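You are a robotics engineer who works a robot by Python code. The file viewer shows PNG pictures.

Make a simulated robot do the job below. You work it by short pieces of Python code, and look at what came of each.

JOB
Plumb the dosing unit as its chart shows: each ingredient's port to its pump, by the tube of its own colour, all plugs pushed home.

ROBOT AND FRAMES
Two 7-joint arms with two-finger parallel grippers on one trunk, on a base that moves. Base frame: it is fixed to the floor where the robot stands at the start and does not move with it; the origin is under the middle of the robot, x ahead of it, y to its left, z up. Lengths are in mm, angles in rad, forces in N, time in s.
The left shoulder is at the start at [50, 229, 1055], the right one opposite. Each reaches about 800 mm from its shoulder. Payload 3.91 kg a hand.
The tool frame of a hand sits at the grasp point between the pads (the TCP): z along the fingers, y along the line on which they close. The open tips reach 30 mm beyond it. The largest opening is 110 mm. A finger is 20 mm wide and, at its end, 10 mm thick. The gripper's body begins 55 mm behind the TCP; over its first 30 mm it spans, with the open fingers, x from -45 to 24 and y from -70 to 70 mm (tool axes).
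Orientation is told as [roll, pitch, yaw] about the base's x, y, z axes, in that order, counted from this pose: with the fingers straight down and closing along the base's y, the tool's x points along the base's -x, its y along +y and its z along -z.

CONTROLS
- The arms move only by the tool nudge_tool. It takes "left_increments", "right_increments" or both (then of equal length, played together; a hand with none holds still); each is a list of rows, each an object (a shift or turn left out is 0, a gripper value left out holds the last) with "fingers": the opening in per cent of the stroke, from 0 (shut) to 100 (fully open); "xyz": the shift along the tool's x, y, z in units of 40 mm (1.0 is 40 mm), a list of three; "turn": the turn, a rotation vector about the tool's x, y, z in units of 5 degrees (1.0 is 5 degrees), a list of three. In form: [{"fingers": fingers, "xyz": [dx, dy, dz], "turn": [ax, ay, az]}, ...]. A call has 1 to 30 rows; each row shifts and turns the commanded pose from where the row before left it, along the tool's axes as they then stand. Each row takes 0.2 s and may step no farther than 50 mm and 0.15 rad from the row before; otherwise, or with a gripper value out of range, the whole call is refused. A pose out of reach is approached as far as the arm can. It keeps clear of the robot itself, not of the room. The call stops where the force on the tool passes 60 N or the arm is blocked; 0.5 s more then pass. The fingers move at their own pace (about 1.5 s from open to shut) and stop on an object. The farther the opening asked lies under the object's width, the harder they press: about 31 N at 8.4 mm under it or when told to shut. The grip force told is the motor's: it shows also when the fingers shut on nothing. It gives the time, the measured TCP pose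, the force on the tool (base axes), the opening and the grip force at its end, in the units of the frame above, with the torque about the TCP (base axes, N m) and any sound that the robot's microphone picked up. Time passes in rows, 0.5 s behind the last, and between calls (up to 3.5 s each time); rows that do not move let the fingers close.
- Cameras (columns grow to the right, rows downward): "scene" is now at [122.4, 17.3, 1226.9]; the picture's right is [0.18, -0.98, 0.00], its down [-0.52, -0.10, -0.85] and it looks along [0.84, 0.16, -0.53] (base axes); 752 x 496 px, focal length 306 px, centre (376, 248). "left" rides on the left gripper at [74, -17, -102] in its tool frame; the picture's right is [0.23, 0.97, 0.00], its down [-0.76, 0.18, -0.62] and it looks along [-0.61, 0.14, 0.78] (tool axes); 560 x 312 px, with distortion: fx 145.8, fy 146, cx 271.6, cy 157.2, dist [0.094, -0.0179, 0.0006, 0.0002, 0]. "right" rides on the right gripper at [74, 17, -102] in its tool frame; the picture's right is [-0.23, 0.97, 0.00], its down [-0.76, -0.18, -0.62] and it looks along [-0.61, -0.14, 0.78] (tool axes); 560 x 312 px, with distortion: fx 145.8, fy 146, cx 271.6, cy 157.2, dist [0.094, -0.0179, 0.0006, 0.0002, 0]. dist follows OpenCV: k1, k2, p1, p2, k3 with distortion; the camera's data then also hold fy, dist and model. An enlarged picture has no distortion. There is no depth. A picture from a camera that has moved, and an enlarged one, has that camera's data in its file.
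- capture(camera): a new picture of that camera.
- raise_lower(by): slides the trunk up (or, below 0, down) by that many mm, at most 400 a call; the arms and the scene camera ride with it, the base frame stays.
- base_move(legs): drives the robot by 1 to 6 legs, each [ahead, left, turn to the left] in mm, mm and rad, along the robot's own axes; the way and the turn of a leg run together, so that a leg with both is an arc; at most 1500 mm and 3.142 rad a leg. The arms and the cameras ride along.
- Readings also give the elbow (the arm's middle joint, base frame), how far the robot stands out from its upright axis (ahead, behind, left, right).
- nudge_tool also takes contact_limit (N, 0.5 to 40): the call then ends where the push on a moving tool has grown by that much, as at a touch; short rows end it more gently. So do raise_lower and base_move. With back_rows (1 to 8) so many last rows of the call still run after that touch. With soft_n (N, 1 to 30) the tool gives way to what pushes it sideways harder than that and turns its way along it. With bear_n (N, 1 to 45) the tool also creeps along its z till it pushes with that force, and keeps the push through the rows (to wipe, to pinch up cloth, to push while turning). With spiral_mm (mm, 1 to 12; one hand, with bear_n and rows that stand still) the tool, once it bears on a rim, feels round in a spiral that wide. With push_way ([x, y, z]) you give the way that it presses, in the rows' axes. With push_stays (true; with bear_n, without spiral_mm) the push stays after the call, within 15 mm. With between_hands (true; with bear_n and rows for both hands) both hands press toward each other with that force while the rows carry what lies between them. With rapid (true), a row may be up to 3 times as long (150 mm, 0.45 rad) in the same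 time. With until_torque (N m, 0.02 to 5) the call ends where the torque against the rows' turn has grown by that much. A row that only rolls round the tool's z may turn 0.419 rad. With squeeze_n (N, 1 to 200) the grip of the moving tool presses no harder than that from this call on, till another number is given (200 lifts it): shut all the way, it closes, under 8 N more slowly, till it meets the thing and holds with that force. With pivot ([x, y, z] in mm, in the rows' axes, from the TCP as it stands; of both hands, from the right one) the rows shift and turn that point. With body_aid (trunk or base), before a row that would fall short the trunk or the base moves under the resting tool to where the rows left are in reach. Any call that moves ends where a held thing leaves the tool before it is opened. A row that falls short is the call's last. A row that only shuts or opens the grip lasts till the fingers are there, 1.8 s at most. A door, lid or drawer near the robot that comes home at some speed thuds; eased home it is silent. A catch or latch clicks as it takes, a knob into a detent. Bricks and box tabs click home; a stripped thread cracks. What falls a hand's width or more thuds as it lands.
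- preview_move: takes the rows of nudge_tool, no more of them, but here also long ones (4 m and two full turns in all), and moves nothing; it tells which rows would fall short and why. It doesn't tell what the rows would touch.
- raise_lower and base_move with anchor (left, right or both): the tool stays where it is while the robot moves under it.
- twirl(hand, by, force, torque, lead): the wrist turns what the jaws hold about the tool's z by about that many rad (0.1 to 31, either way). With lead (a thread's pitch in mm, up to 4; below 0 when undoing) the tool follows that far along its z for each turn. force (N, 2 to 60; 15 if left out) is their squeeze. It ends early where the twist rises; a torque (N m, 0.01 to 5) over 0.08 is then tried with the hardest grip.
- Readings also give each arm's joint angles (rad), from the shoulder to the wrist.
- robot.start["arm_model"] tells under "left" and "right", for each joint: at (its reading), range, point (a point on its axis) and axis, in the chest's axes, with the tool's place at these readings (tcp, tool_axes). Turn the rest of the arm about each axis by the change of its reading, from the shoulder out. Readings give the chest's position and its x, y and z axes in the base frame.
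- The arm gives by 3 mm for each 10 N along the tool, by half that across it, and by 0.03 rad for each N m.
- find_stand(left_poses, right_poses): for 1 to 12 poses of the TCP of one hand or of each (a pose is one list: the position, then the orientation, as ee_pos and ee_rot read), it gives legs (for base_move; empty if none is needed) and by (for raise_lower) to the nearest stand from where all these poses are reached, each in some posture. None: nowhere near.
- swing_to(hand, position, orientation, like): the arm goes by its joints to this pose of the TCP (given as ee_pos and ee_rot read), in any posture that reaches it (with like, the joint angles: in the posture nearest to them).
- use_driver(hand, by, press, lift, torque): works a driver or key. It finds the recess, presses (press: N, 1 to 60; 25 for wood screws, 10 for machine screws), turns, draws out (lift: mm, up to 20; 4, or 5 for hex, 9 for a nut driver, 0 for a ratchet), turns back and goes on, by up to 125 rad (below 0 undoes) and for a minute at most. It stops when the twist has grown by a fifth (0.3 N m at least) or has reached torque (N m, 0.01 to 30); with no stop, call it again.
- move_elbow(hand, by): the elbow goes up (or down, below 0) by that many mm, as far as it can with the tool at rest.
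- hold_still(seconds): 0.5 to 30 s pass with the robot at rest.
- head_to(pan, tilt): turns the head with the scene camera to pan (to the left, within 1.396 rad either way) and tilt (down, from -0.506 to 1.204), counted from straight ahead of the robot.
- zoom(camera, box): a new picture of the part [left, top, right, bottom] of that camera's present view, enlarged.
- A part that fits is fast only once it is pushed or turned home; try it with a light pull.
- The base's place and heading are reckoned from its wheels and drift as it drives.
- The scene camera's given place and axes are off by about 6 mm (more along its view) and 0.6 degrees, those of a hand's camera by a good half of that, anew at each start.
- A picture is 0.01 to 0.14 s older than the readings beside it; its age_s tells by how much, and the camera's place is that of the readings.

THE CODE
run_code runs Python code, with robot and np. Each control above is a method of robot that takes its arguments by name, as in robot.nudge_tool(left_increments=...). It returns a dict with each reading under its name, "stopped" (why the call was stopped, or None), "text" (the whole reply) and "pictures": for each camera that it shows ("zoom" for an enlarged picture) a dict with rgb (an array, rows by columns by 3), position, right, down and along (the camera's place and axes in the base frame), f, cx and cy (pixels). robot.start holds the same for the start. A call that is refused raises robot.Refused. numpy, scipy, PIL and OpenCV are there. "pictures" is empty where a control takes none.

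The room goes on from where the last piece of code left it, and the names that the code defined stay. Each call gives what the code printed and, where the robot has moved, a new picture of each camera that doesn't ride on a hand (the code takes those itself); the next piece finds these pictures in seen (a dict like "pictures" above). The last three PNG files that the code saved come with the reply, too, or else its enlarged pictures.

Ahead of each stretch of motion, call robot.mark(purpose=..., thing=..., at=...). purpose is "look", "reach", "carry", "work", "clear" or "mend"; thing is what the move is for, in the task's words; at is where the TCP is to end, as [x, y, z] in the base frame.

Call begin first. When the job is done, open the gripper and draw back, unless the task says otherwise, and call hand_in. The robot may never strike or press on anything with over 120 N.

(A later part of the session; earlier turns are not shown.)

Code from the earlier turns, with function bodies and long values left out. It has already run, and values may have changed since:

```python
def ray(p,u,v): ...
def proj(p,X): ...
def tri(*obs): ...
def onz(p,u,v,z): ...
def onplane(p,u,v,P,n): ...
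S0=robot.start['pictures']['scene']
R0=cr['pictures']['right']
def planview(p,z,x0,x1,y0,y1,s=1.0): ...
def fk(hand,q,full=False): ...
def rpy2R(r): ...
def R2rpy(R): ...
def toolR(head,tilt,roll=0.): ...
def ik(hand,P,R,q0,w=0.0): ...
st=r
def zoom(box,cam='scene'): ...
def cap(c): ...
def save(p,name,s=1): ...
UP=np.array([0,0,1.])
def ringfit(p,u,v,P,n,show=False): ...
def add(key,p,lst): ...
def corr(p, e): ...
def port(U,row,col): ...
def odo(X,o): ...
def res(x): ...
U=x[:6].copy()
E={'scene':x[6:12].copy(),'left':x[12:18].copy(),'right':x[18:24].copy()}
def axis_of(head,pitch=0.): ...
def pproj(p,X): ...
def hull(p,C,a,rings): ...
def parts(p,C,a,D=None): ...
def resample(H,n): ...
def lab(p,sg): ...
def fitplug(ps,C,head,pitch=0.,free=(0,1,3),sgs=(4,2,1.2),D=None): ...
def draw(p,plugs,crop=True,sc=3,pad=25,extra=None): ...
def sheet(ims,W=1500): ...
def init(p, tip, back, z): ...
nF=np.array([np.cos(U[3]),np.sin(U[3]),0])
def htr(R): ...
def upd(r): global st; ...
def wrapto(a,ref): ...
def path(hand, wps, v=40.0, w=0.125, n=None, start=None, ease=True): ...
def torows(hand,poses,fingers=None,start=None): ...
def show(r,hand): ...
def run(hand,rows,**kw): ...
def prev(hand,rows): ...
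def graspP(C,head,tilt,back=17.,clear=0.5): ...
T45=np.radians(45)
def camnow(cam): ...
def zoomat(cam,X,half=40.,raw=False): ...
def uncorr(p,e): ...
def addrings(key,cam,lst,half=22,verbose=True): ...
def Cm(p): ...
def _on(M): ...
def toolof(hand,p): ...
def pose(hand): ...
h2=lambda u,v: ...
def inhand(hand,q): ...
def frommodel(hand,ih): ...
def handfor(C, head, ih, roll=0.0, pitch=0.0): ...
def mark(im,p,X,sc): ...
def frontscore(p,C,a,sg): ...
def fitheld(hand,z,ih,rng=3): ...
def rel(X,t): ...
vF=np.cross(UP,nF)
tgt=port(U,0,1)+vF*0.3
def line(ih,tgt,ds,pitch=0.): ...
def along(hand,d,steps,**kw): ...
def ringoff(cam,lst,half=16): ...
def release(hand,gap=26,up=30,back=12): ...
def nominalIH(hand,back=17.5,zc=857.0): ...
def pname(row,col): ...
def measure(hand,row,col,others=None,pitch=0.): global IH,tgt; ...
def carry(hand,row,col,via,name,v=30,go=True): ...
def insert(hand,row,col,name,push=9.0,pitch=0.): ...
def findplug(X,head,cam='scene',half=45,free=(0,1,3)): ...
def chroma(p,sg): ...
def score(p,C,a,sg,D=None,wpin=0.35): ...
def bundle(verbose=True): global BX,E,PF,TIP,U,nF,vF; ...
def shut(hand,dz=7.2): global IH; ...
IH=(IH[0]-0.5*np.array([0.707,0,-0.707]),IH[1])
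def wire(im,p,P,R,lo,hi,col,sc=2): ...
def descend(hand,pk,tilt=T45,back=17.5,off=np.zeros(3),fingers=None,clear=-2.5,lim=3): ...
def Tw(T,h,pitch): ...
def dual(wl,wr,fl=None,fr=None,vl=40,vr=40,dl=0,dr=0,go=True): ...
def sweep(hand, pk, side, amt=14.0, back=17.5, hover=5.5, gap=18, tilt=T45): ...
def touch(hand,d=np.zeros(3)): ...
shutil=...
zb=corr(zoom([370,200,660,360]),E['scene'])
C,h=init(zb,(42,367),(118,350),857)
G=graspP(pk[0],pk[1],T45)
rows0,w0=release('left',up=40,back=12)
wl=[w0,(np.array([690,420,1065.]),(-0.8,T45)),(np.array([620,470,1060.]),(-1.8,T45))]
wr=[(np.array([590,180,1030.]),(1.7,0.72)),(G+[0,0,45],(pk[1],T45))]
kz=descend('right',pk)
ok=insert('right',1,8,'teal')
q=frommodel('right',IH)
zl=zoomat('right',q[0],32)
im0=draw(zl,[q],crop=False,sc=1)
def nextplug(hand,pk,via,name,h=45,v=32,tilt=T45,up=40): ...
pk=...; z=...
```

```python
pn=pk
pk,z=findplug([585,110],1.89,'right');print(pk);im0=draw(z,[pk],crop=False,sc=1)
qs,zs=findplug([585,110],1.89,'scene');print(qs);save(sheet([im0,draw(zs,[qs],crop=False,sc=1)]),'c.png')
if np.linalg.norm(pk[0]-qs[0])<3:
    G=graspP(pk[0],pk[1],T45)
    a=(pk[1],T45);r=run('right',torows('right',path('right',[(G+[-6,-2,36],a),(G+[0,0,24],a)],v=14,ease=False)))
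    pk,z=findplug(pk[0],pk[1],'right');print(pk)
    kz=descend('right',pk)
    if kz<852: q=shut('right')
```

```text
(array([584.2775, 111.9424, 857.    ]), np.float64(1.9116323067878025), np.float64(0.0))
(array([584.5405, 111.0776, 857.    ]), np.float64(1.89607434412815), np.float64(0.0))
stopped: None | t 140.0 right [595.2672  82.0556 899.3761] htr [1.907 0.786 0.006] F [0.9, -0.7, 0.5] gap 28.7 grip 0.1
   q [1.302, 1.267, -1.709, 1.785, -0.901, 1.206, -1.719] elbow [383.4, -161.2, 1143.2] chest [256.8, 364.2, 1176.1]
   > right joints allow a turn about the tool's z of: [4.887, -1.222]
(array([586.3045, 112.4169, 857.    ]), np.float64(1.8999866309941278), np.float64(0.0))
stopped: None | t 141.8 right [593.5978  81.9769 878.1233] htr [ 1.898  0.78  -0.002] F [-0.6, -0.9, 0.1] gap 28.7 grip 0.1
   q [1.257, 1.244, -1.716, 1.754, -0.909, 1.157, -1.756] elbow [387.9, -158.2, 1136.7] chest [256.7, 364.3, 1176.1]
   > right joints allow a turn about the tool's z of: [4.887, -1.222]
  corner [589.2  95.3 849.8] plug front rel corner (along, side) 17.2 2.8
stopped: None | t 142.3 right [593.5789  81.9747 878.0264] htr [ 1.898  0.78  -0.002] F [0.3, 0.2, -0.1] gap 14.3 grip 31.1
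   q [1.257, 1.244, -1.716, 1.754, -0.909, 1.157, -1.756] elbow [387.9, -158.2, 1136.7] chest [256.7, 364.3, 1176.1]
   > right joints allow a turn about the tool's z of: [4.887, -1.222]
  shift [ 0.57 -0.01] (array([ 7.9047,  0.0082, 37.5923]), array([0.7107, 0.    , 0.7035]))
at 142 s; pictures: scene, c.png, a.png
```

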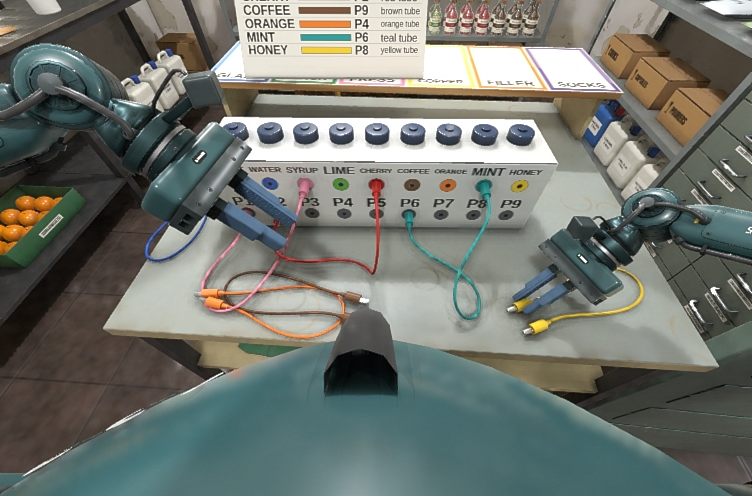

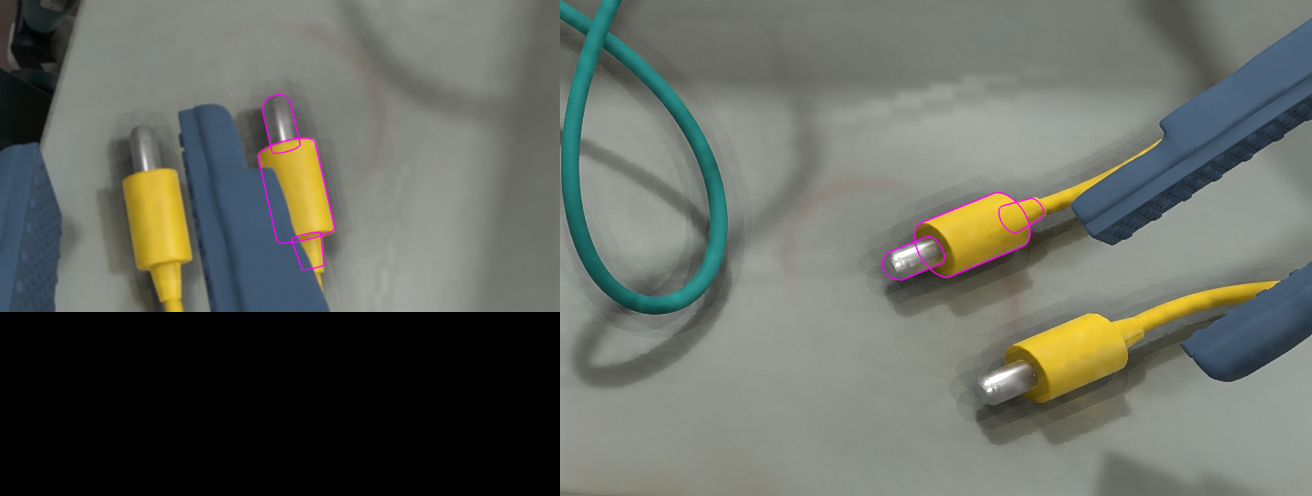

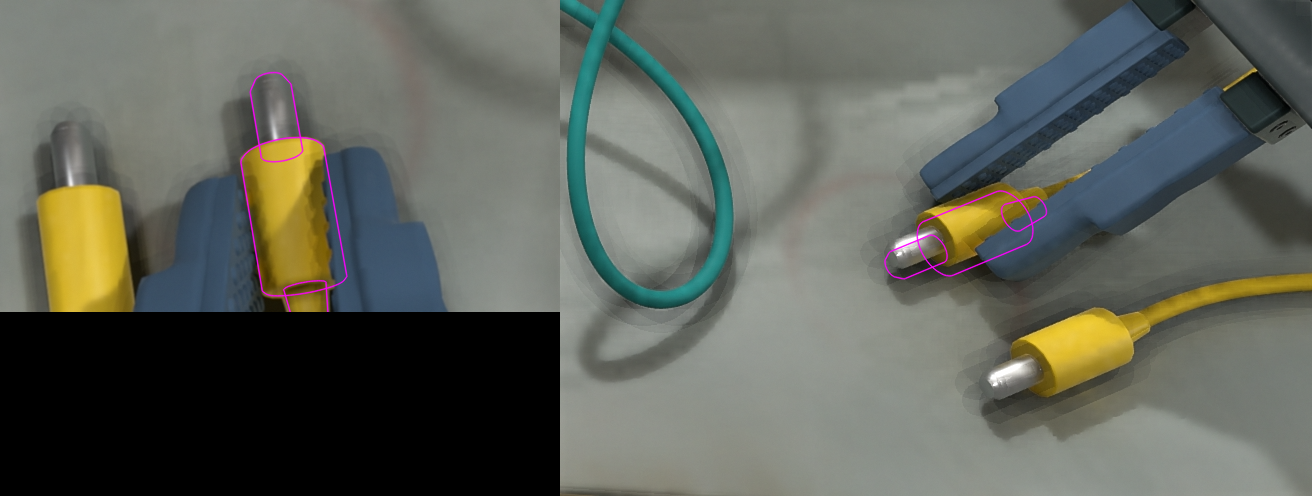

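```python
def carry(hand,row,col,via,name,v=30,go=True,last=(42,0,0),**kw):
    t=port(U,row,col)
    wps=[handfor(np.array(C,float),h,IH) for C,h in via]+[handfor(t-nF*last[0]+vF*last[1]+UP*last[2],U[3],IH),handfor(t-nF*28,U[3],IH)]
    rows=torows(hand,path(hand,wps,v=v));p=prev(hand,rows)
    if go and 'every row is in reach' in p['text']:
        robot.mark(purpose='carry',thing=name+' tube plug to '+pname(row,col),at=[float(k) for k in handfor(t,U[3],IH)[0]])
        return run(hand,rows,**kw)
q=frommodel('right',IH)
r=carry('right',0,8,[(q[0]+[4,-3,32],q[1]-0.05),([675,100,908],0.8),([712,118,906],0.15)],'yellow',last=(40,-6,4))
if r: measure('right',0,8)
```

```text
20 rows: every row is in reach
stopped: None | t 146.7 right [713.2557 147.8826 911.9378] htr [-0.07   0.783  0.001] F [-0.2, 0.3, -0.5] gap 14.3 grip 31.3
   q [1.204, 0.942, -1.641, 2.189, -2.758, 1.265, 1.504] elbow [466.1, -116.7, 1104.9] chest [256.9, 365.9, 1175.5]
   > right joints allow a turn about the tool's z of: [1.92, -5.061]
  ring (0, 8) [ 0.    0.49 -1.35]
  ring (0, 7) [ 0.    1.56 -1.15]
  ring (0, 9) [ 0.   -0.41 -0.9 ]
in-hand shift [ 0.14 -0.31] port shift [-1.2   0.28  1.07] front rel port [-24.43   0.53  -1.46] yaw,pitch 0.004 0.003
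at 149 s; pictures: scene, a.png
```

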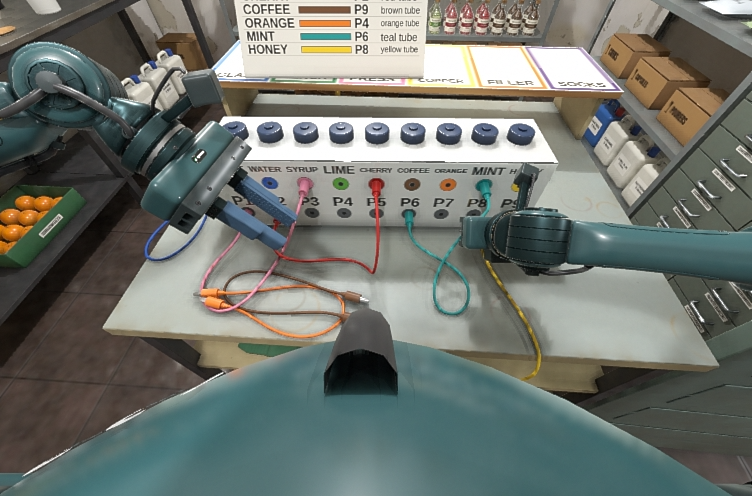

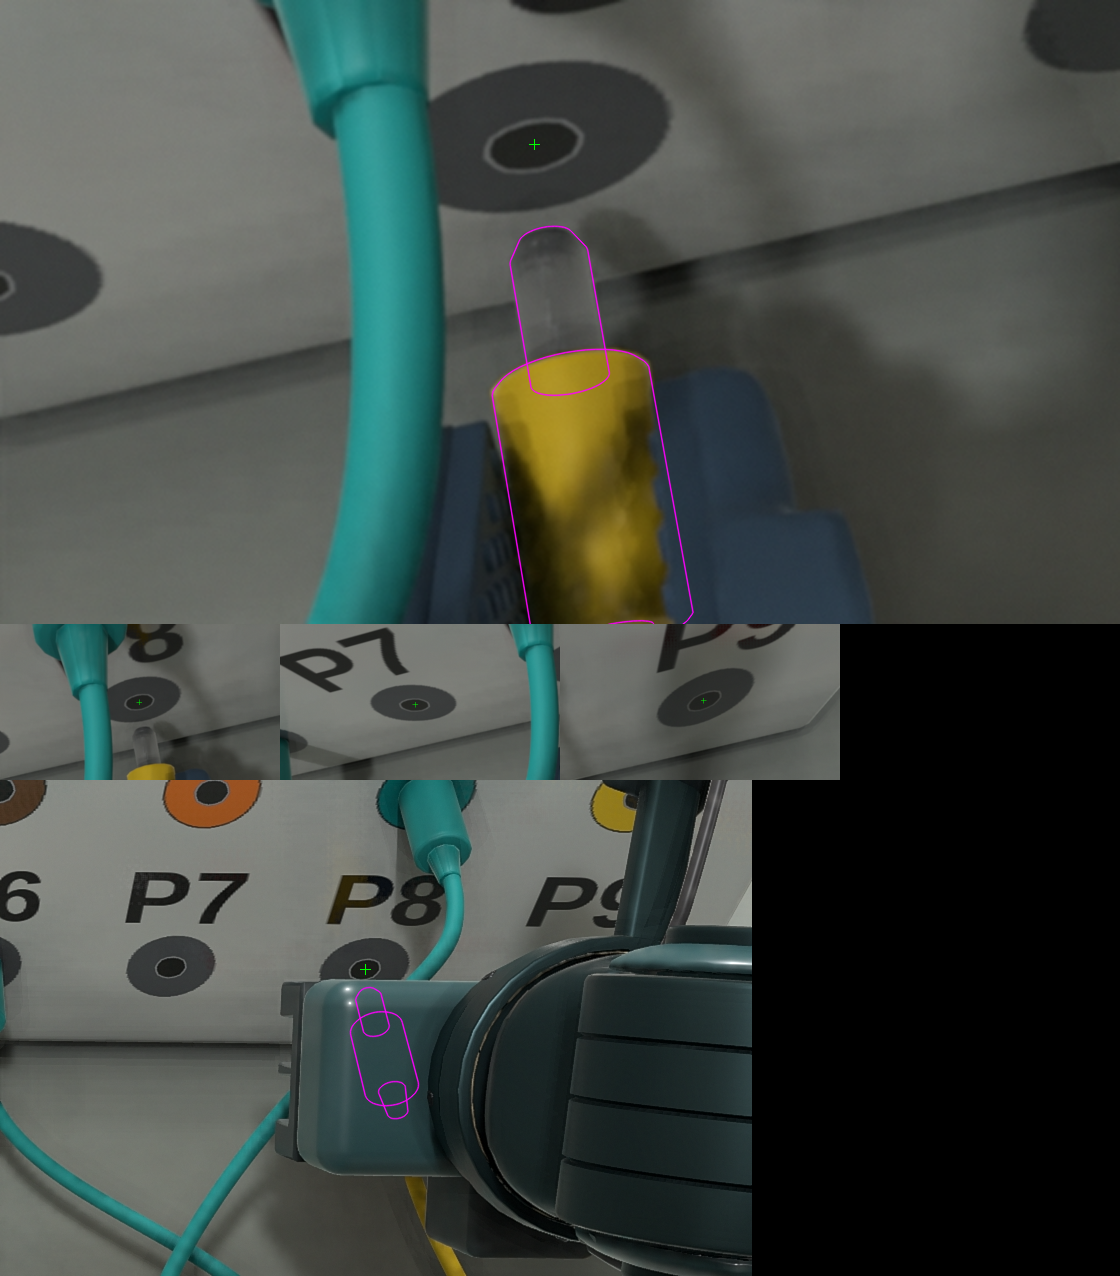

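```python
print('door top?',tri((S0,700,5),(R0,270,180)))
zr=zoom([540,60,752,420]);save(zr,'a.png')
cS=camnow('scene')
print('table right edge',onz(cS,718,367,850),onz(cS,640,230,850),'front edge',onz(cS,535,352,850))
save(cap('left'),'b.png',2)
print('cabinet edge in S0',[onplane(S0,u,v,np.array([499,-199,0.]),np.array([1,0.0,0])) for u,v in [(718,0),(640,165),(563,320),(498,490)]])
```

```text
door top? (array([ 170.8215,  -63.7156, 1221.7019]), [48.6, 48.6])
table right edge [ 476.0481 -161.5109  850.    ] [ 747.3596 -206.4005  850.    ] front edge [513.5748 102.8789 850.    ]
cabinet edge in S0 [array([ 499.    , -205.8124, 1268.3988]), array([ 499.    , -204.0948, 1128.1786]), array([ 499.    , -196.3702,  894.7695]), array([ 499.    , -219.3584,  319.5849])]
at 153 s; pictures: a.png, b.png
```

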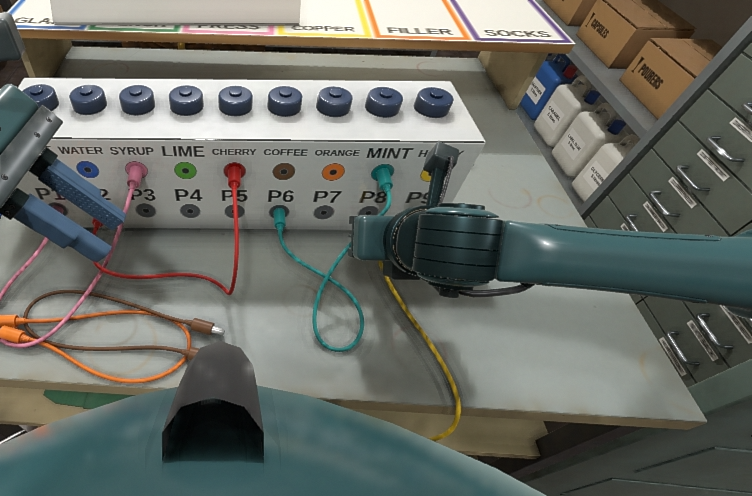

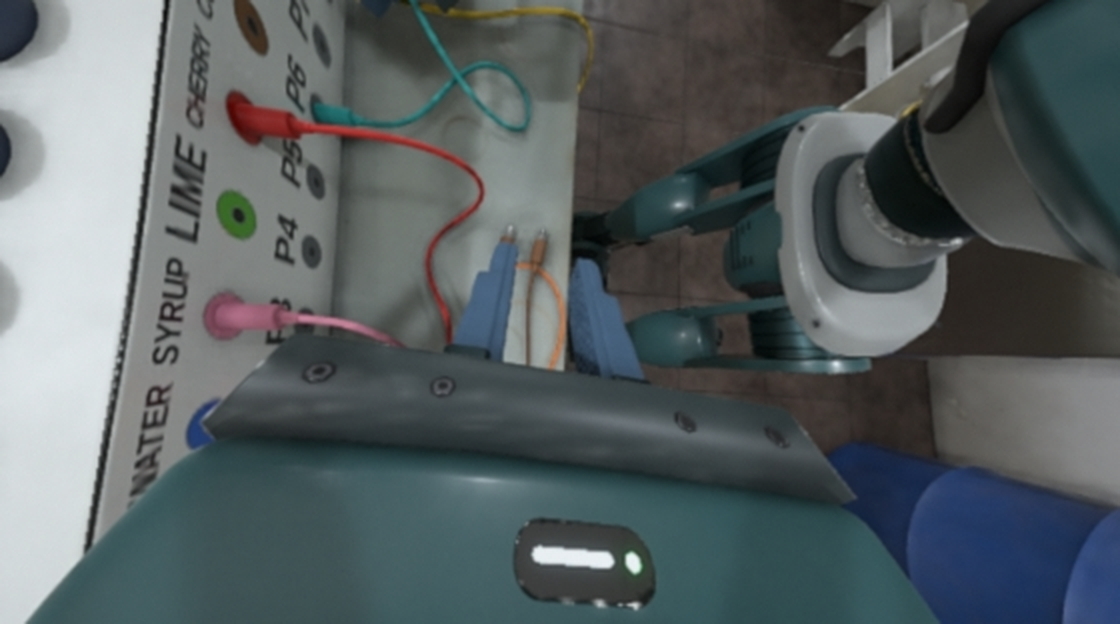

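```python
t=port(U,0,8)
wps=[handfor(t-nF*50-vF*15+UP*35,U[3],IH),Tw([650,110,1060],0.1,0.15),Tw([595,75,1205],0.3,0.35),Tw([540,48,1320],0.45,0.5),Tw([550,40,1385],0.45,0.5)]
rows=torows('right',path('right',wps,v=28));p=prev('right',rows)
robot.mark(purpose='mend',thing='yellow tube hanging over the table edge',at=[float(k) for k in wps[-1][0]])
if 'every row' in p['text']: r=run('right',rows)
save(zoom([430,200,720,400]),'a.png')
```

```text
21 rows: every row is in reach
stopped: None | t 161.4 right [ 588.0704   59.0062 1389.7377] htr [ 0.445  1.277 -0.001] F [-0.4, 0.3, -0.2] gap 14.3 grip 30.1
   q [1.944, 1.454, -0.813, 2.115, -1.302, 1.26, 0.4] elbow [319.6, -175.8, 1210.5] chest [256.6, 364.6, 1178.9]
   > right joints allow a turn about the tool's z of: [2.618, -3.316]
at 162 s; pictures: scene, a.png
```

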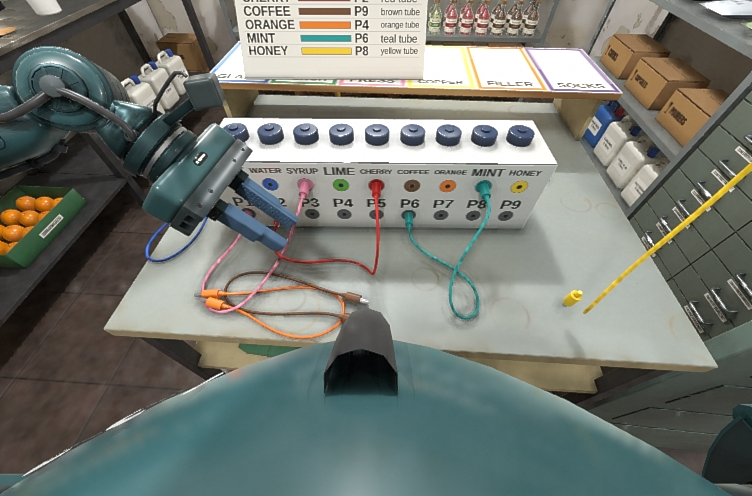

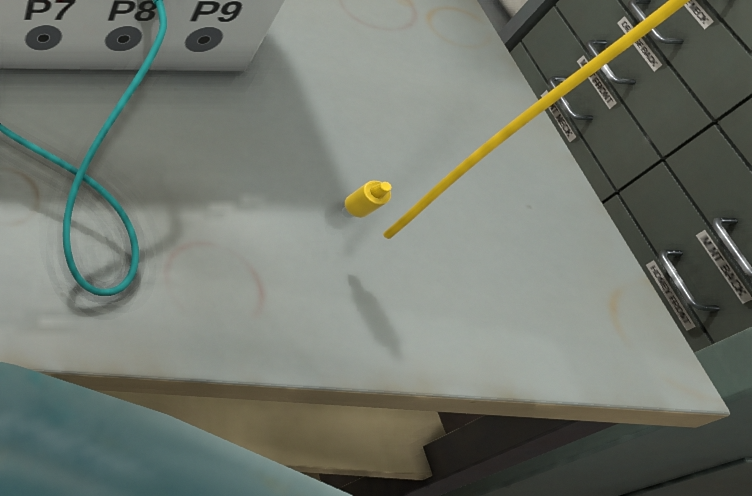

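```python
a1=zoom([430,200,720,400]);r=upd(robot.hold_still(seconds=2));print(r['time_s'],r['right_wrist_force'],[l for l in r['text'].split('\n') if 'heard' in l])
a2=zoom([430,200,720,400]);save(sheet([a1['rgb'],a2['rgb']],1600),'a.png')
```

```text
167.4 [0.5, 0.5, -0.1] []
at 168 s; pictures: scene, a.png
```

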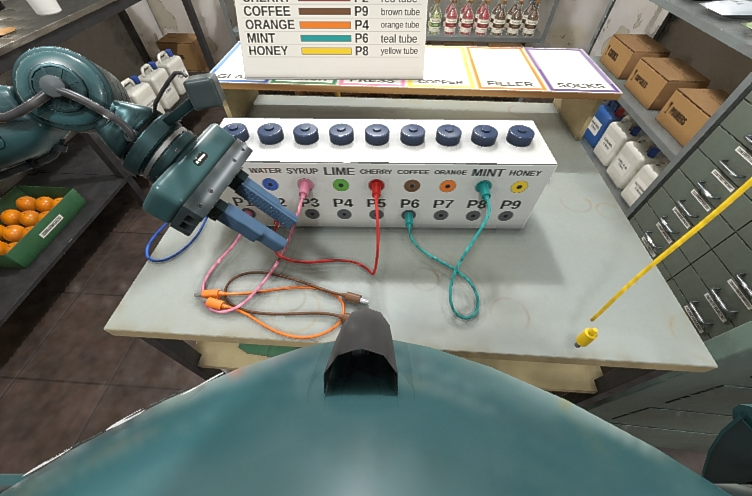

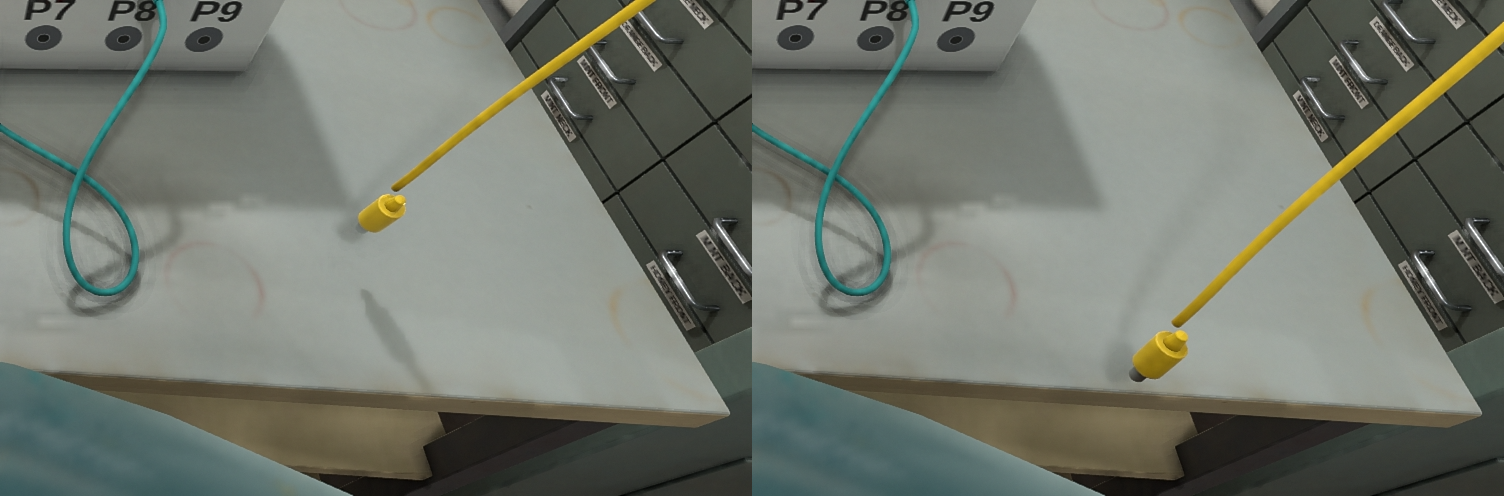

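```python
print(onz(corr(a1,E['scene']),370,225,895),onz(corr(a2,E['scene']),395,368,895))
wps=[Tw([700,-40,1378],0.2,0.5),Tw([820,-95,1362],-0.05,0.5),Tw([815,-95,1346],-0.05,0.5)]
rows=torows('right',path('right',wps,v=16));p=prev('right',rows)
if 'every row' in p['text']: r=run('right',rows)
zs=zoom([470,150,700,300]);save(zs,'a.png')
```

```text
[593.2557  28.3025 895.    ] [501.2483  56.457  895.    ]
23 rows: every row is in reach
stopped: None | t 173.7 right [ 856.344   -97.3908 1349.8295] htr [-0.046  1.279  0.003] F [-1.3, -0.5, -0.6] gap 14.3 grip 30.5
   q [1.822, 1.073, -1.176, 1.384, -1.946, 0.972, 0.33] elbow [439.2, -137.6, 1228.2] chest [256.6, 364.6, 1178.7]
   > right joints allow a turn about the tool's z of: [2.793, -3.316]
at 174 s; pictures: scene, a.png
```

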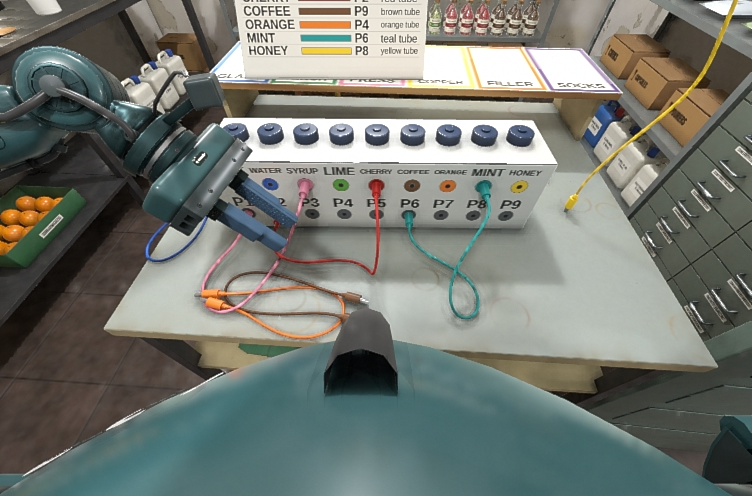

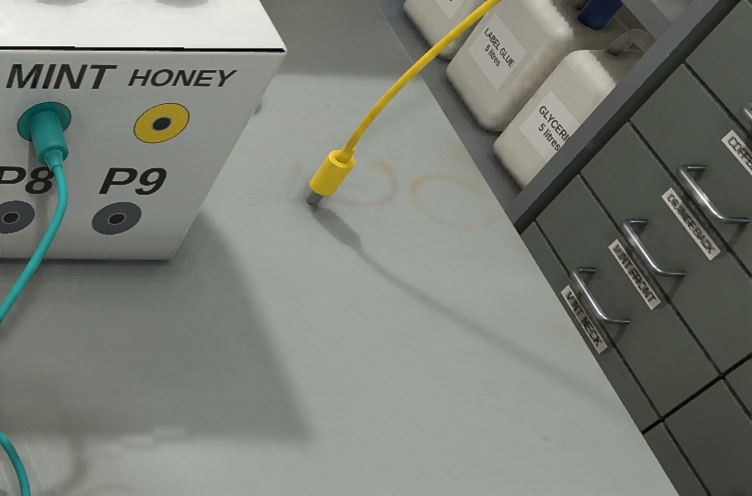

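```python
zs=corr(zoom([470,150,700,300]),E['scene']);save(zs,'b.png');tip=onz(zs,313,205,851);print(tip)
z6=zoomat('scene',tip+UP*25,40)
best=None
for h_ in np.arange(0,6.2,0.8):
    a_=axis_of(h_,-1.2);q_=fitplug([z6],tip-a_*15,h_,-1.2,free=(0,1,3,4),sgs=(5,2.5,1.3));s_=score(z6,q_[0],axis_of(q_[1],q_[2]),1.3)
    if best is None or s_>best[0]: best=(s_,q_)
print(best,axis_of(*best[1][1:]));save(draw(z6,[best[1]],crop=False,sc=1),'a.png')
```

```text
[808.7549 -79.1817 851.    ]
(np.float32(589.08685), (array([810.1952, -78.4693, 864.9806]), np.float64(0.1514919764355355), np.float64(-1.5671626412372248))) [ 0.0036  0.0005 -1.    ]
at 174 s; pictures: b.png, a.png
```

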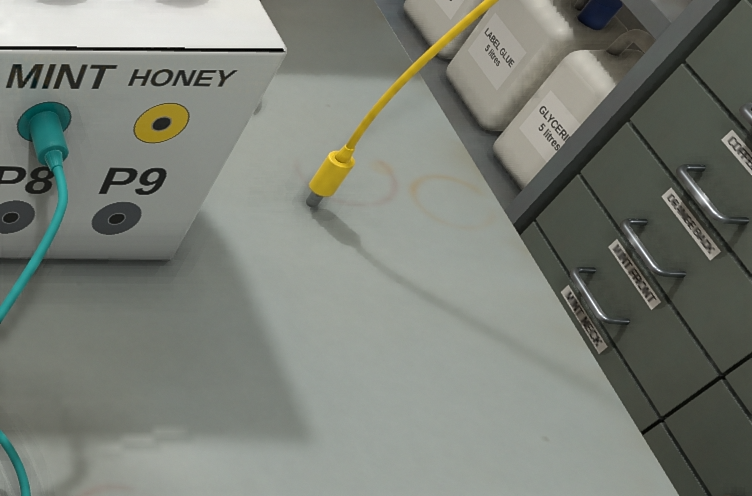

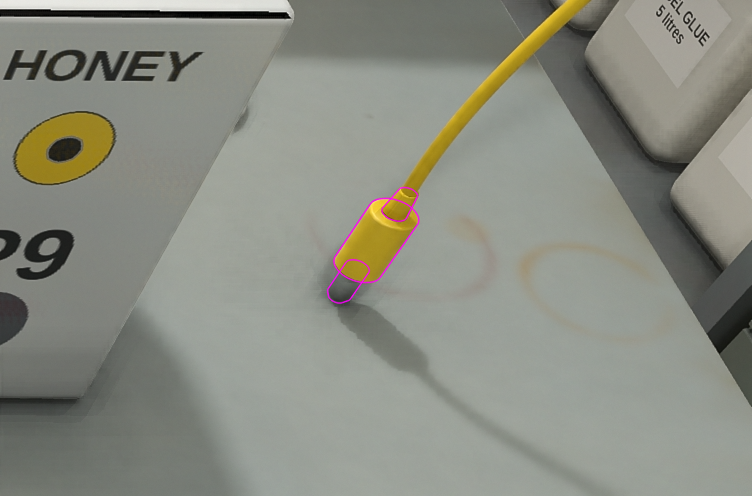

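```python
t=port(U,0,8)
wps=[Tw([740,-88,1345],0.0,0.5),Tw([655,-55,1320],0.1,0.48),Tw([628,10,1230],0.25,0.35),Tw([632,70,1070],0.3,0.12),handfor(np.array([712,112,935.]),0.2,IH),handfor(t-nF*42-vF*10+UP*6,U[3]+0.05,IH),handfor(t-nF*28,U[3],IH)]
rows=torows('right',path('right',wps,v=26));p=prev('right',rows)
robot.mark(purpose='carry',thing='yellow tube plug to pump P8',at=[float(k) for k in handfor(t,U[3],IH)[0]])
if 'every row' in p['text']:
    r=run('right',rows);measure('right',0,8)
```

```text
28 rows: every row is in reach
stopped: None | t 180.4 right [711.562  147.1311 911.0738] htr [-0.078  0.78   0.   ] F [0.0, 0.2, -0.1] gap 14.3 grip 30.6
   q [1.154, 0.942, -1.593, 2.192, -2.77, 1.281, 1.489] elbow [462.5, -115.4, 1096.6] chest [256.5, 364.2, 1178.0]
   > right joints allow a turn about the tool's z of: [1.92, -5.061]
  ring (0, 8) [-0.    0.16  0.74]
  ring (0, 7) [0.   0.39 0.84]
  ring (0, 9) [-0.   -0.11  1.07]
in-hand shift [-0.07  0.01] port shift [-0.31  0.05  1.43] front rel port [-26.96  -0.38  -2.76] yaw,pitch -0.005 0.0
at 180 s; pictures: scene, a.png
```

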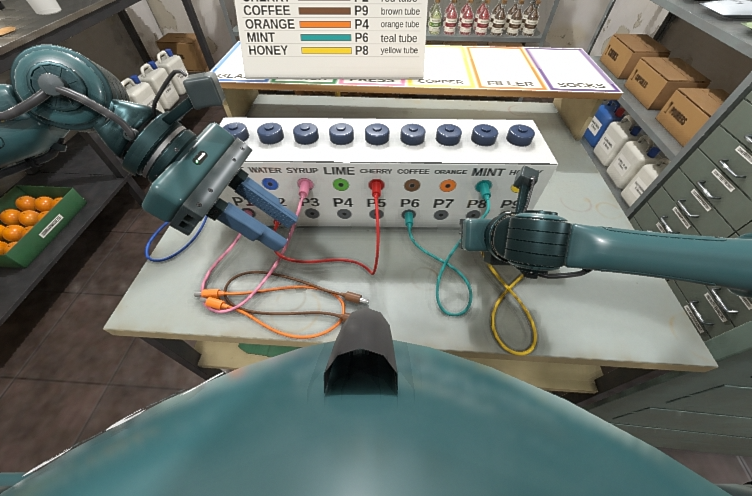

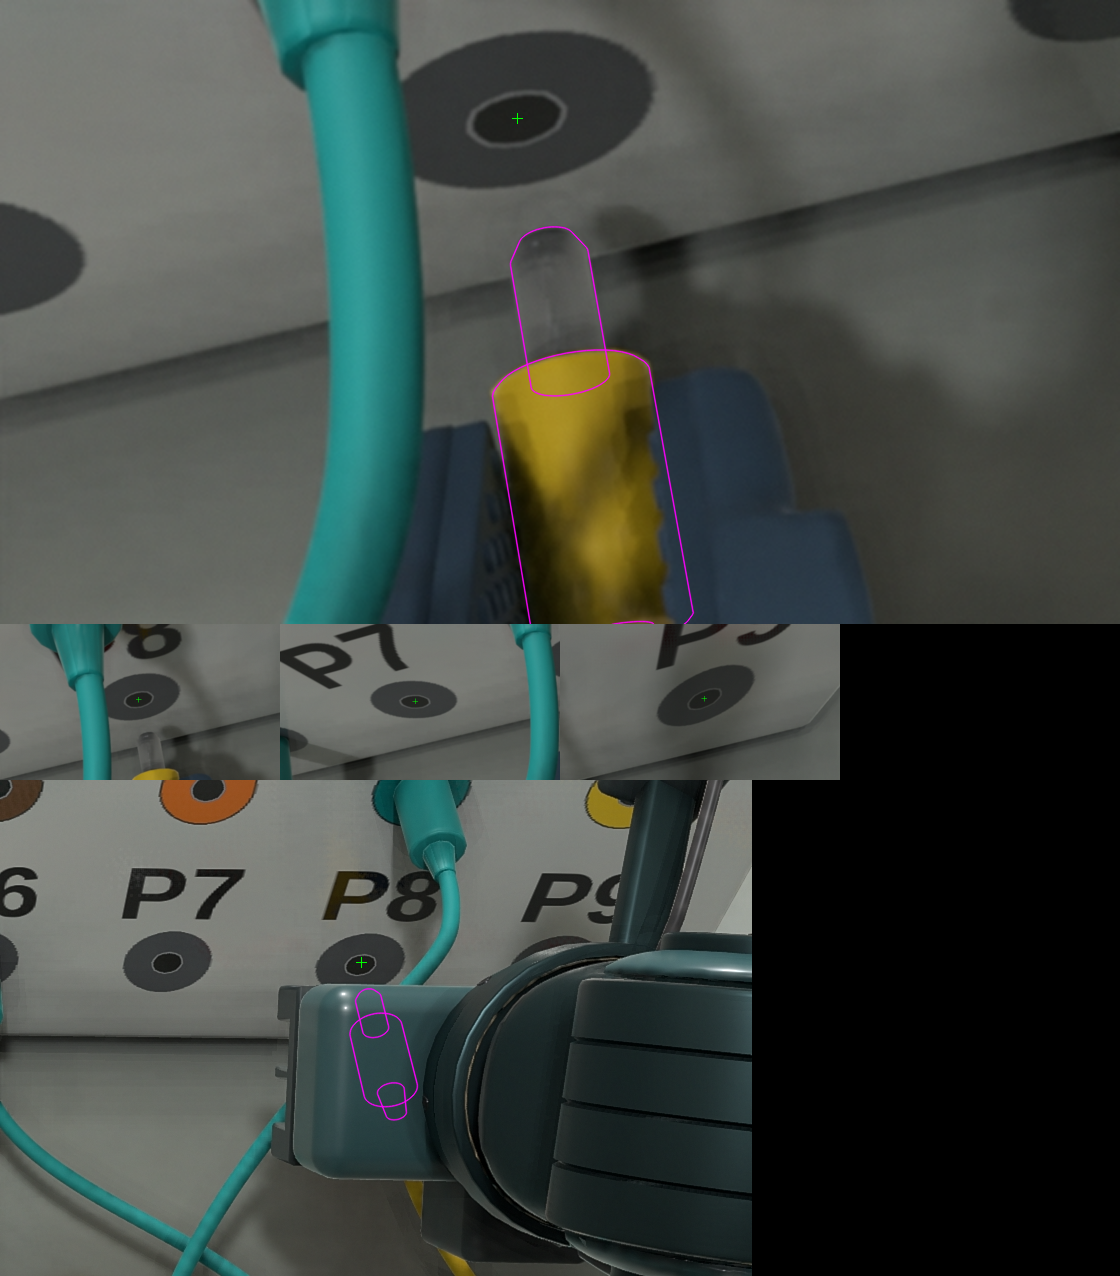

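```python
def fixz(row,col):
    global tgt
    m=port(U,row,col);tgt=tgt.copy();tgt[2]=m[2]+0.3*(tgt[2]-m[2])
fixz(0,8);ok=insert('right',0,8,'yellow')
q=frommodel('right',IH);zl=zoomat('right',q[0],32);save(sheet([draw(zl,[q],crop=False,sc=1),cap('right')['rgb'],zoom([440,190,660,370])['rgb']]),'a.png')
```

```text
stopped: None | t 182.1 right [731.3798 145.8392 912.365 ] htr [-0.07   0.782 -0.001] F [-6.0, -0.7, 1.8] gap 14.4 grip 30.7
   q [1.169, 0.92, -1.576, 2.122, -2.737, 1.241, 1.442] elbow [468.3, -108.8, 1100.7] chest [255.9, 365.2, 1178.5]
   > right joints allow a turn about the tool's z of: [1.92, -5.061]
  front rel port [-7.07 -0.03 -0.43]
stopped: None | t 183.4 right [738.3577 145.6589 911.7138] htr [-0.071  0.769 -0.002] F [-24.3, -1.3, 6.3] gap 14.4 grip 30.6
   q [1.204, 0.904, -1.593, 2.086, -2.691, 1.225, 1.428] elbow [475.2, -107.4, 1100.6] chest [254.8, 365.8, 1176.2]
   > right joints allow a turn about the tool's z of: [2.094, -5.061]
   > heard: snap
  front rel port [-0.38  0.26 -1.5 ] push -24.1
stopped: None | t 184.5 right [737.1671 147.238  910.2256] htr [-0.069  0.789 -0.   ] F [5.2, 0.4, 0.0] gap 14.3 grip 31.3
   q [1.187, 0.915, -1.592, 2.107, -2.733, 1.229, 1.447] elbow [471.2, -108.5, 1101.1] chest [258.7, 365.9, 1176.8]
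   > right joints allow a turn about the tool's z of: [1.92, -5.061]
  front rel port [-1.25  1.84 -2.34] pull 5.2
at 185 s; pictures: scene, a.png
```

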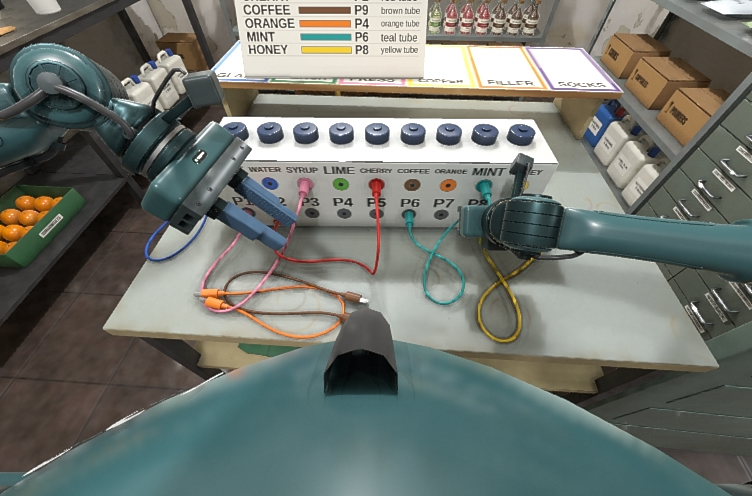

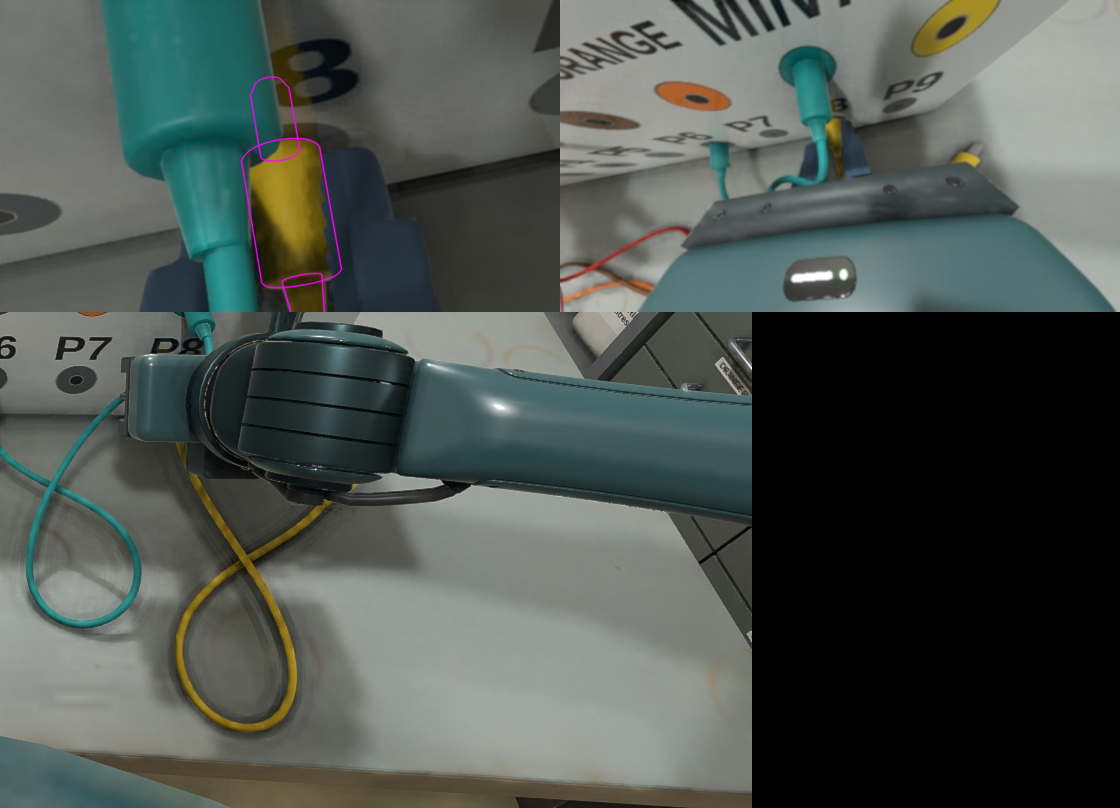

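```python
c=camnow('right');X=onz(c,408,156,857);print(X)
z=zoomat('right',X,45);save(z,'a.png',2)
```

```text
[705.2728  23.9856 857.    ]
at 185 s; pictures: a.png
```

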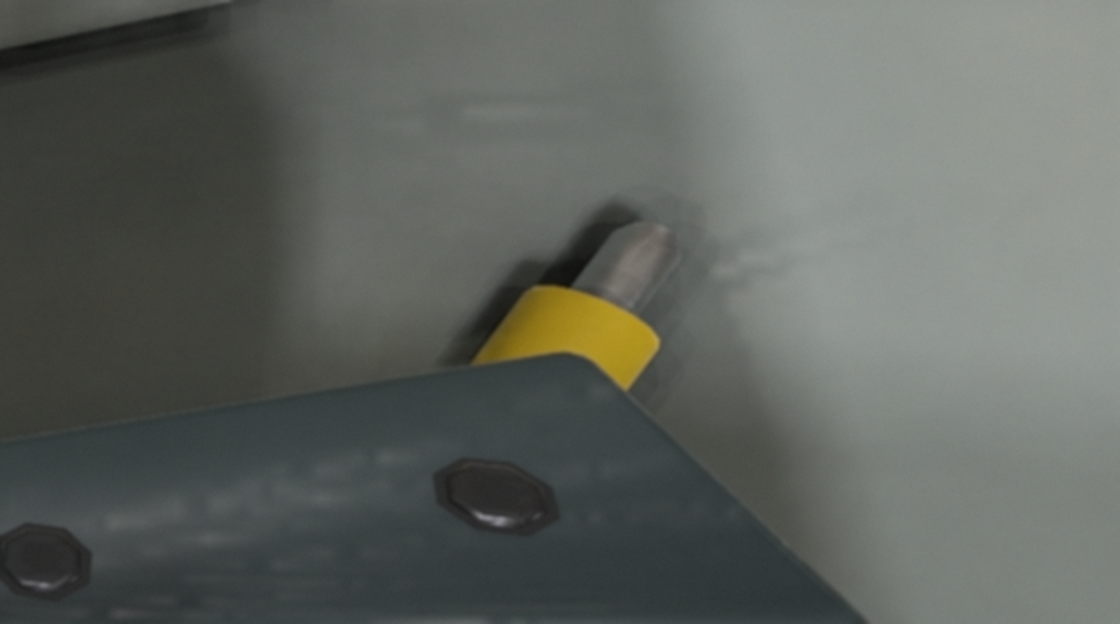

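```python
A=onz(z,*h2(662,232),857);B=onz(z,*h2(595,312),857);hh=np.arctan2(*(A-B)[[1,0]]);pk=(B,hh,0.);print(A,B,hh,np.linalg.norm(A-B))
P,R=pose('right');a0=htr(R)
for tilt in (T45,0.6):
    G=graspP(pk[0],pk[1],tilt)
    w0=(P-nF*28-vF*4+UP*22,a0)
    ps=path('right',[w0,(np.array([690,90,965.]),(-0.3,(tilt+T45)/2)),(G+[0,0,45],(pk[1],tilt)),(G,(pk[1],tilt))],v=25)
    prev('right',torows('right',ps))
```

```text
[713.5733  11.1651 857.    ] [704.9256  22.6143 857.    ] -0.9239047027975128 14.348088958911202
14 rows: every row is in reach
14 rows: every row is in reach
at 185 s; pictures: scene
```

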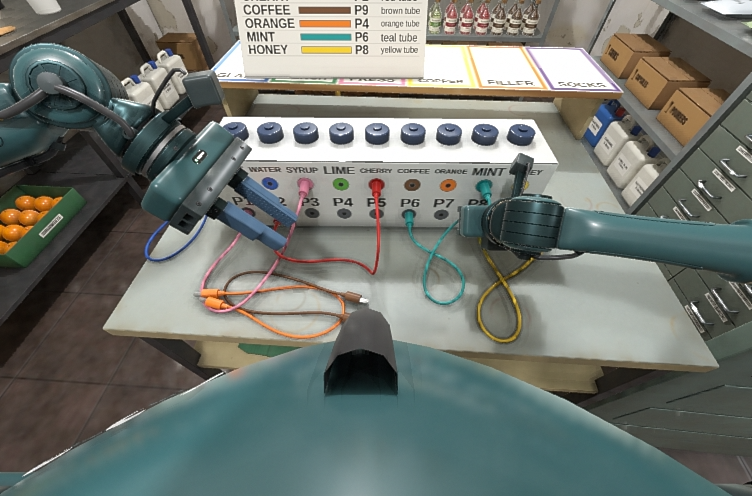

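```python
def goto_next(hand,pk,w0,via,name,tilt=T45,h=45,v=28):
    G=graspP(pk[0],pk[1],tilt)
    robot.mark(purpose='clear',thing='seated plug',at=[float(t) for t in w0[0]])
    r=run(hand,[dict(fingers=26)])
    robot.mark(purpose='reach',thing=name,at=[float(t) for t in G])
    rows=torows(hand,path(hand,[w0]+[(np.array(P,float),(hd,(T45+tilt)/2)) for P,hd in via]+[(G+[0,0,h],(pk[1],tilt))],v=v));p=prev(hand,rows)
    if 'every row' in p['text']: return run(hand,rows)
r=goto_next('right',pk,w0,[([692,90,958],-0.35)],'yellow tube, second plug')
pk,z=findplug(pk[0],pk[1],'right');print(pk)
save(draw(z,[pk],crop=False,sc=2),'a.png')
```

```text
stopped: None | t 186.0 right [736.6146 144.9853 911.6397] htr [-0.069  0.789  0.   ] F [-1.0, -0.2, -0.6] gap 28.4 grip 0.1
   q [1.185, 0.916, -1.59, 2.107, -2.737, 1.225, 1.447] elbow [468.3, -110.6, 1095.9] chest [256.3, 364.7, 1175.9]
   > right joints allow a turn about the tool's z of: [1.92, -5.061]
11 rows: every row is in reach
stopped: None | t 188.6 right [682.9998  48.5665 923.8915] htr [-0.926  0.783 -0.007] F [0.9, 0.4, -0.7] gap 28.1 grip 0.1
   q [1.215, 0.916, -1.574, 2.121, -2.587, 1.84, 2.046] elbow [474.5, -110.5, 1104.6] chest [256.7, 364.8, 1174.9]
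   > right joints allow a turn about the tool's z of: [1.222, -5.411]
(array([703.8441,  22.7702, 857.    ]), np.float64(-0.8899073967103217), np.float64(0.0))
at 189 s; pictures: scene, a.png
```

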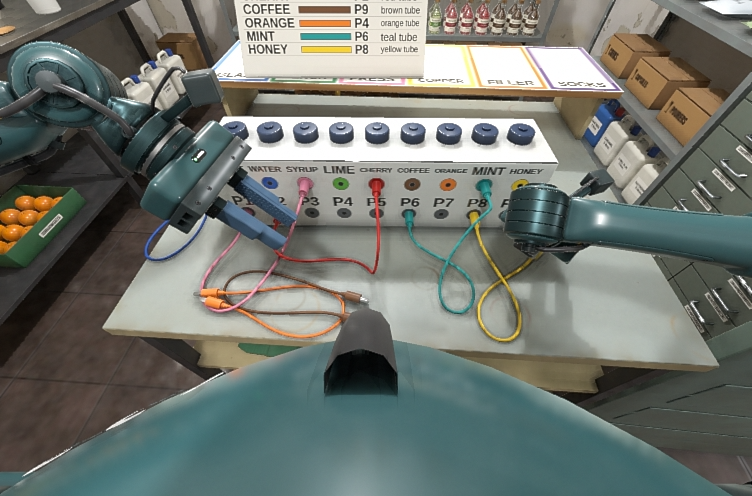

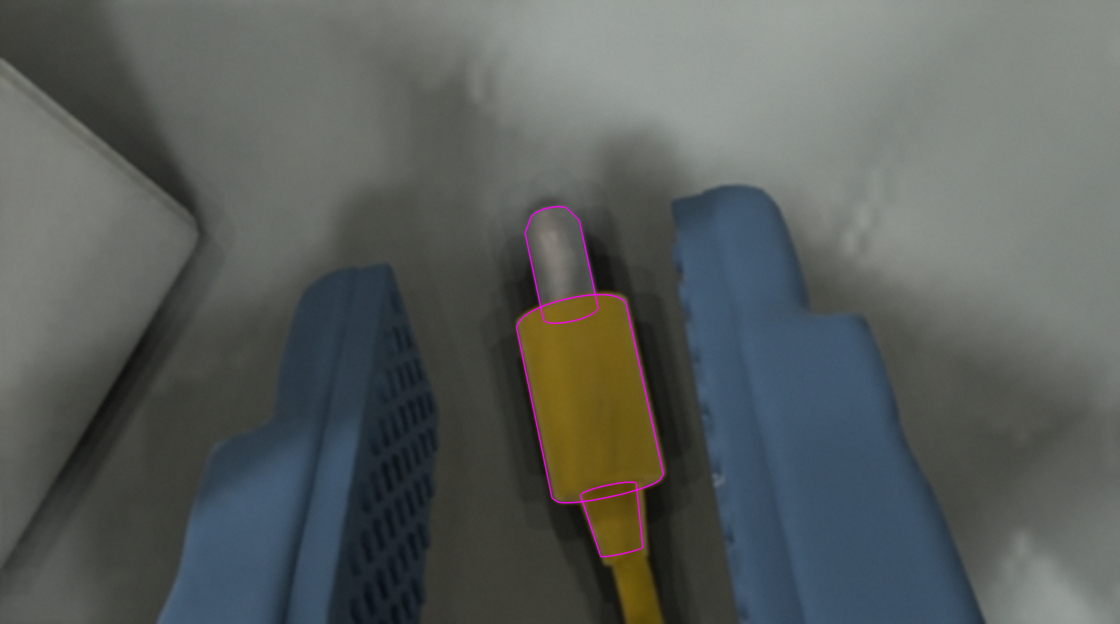

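```python
kz=descend('right',pk)
if kz<852:
    q=shut('right');shutil.copy('a.png','b.png')
    if 13.5<st['right_finger_gap']<16:
        r=carry('right',1,9,[(q[0]+[0,3,35],q[1]+0.05),([708,60,955],-0.35)],'yellow',v=25)
        if r: measure('right',1,9)
```

```text
stopped: stopped in row 8 (right hand): the force on the tool changed by as much as was asked; the commanded pose now lies on the row's line, as far along as the tool got | t 191.9 right [685.2559  47.6457 877.6487] htr [-0.894  0.783  0.002] F [0.3, -0.2, -0.5] gap 28.1 grip 0.0
   q [1.127, 0.908, -1.625, 2.061, -2.697, 1.735, 2.072] elbow [470.1, -110.1, 1087.0] chest [256.7, 364.9, 1174.9]
   > right joints allow a turn about the tool's z of: [1.047, -5.585]
  corner [694.1  36.7 849.3] plug front rel corner (along, side) 17.0 1.1
stopped: None | t 192.7 right [685.229   47.6445 877.6432] htr [-0.894  0.783  0.002] F [0.2, 0.1, 0.5] gap 14.4 grip 31.1
   q [1.127, 0.908, -1.625, 2.061, -2.697, 1.735, 2.072] elbow [467.9, -108.0, 1086.9] chest [256.7, 364.9, 1174.9]
   > right joints allow a turn about the tool's z of: [1.047, -5.585]
  shift [1.28 0.12] (array([ 8.3896,  0.1066, 38.142 ]), array([ 0.7088, -0.    ,  0.7054]))
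11 rows: every row is in reach
stopped: None | t 195.3 right [703.5902  86.502  987.5028] htr [-0.07   0.785 -0.003] F [0.3, 0.5, 0.4] gap 14.2 grip 30.7
   q [1.344, 1.201, -1.539, 2.304, -2.505, 1.206, 1.3] elbow [407.5, -152.9, 1147.9] chest [255.6, 364.7, 1177.8]
   > right joints allow a turn about the tool's z of: [1.745, -4.712]
  ring (1, 9) [ 0.    1.18 -1.38]
in-hand shift [-0.03  0.12] port shift [-0.64  1.05 -0.25] front rel port [-29.46   0.33   2.25] yaw,pitch 0.002 0.002
at 195 s; pictures: scene, b.png, a.png
```

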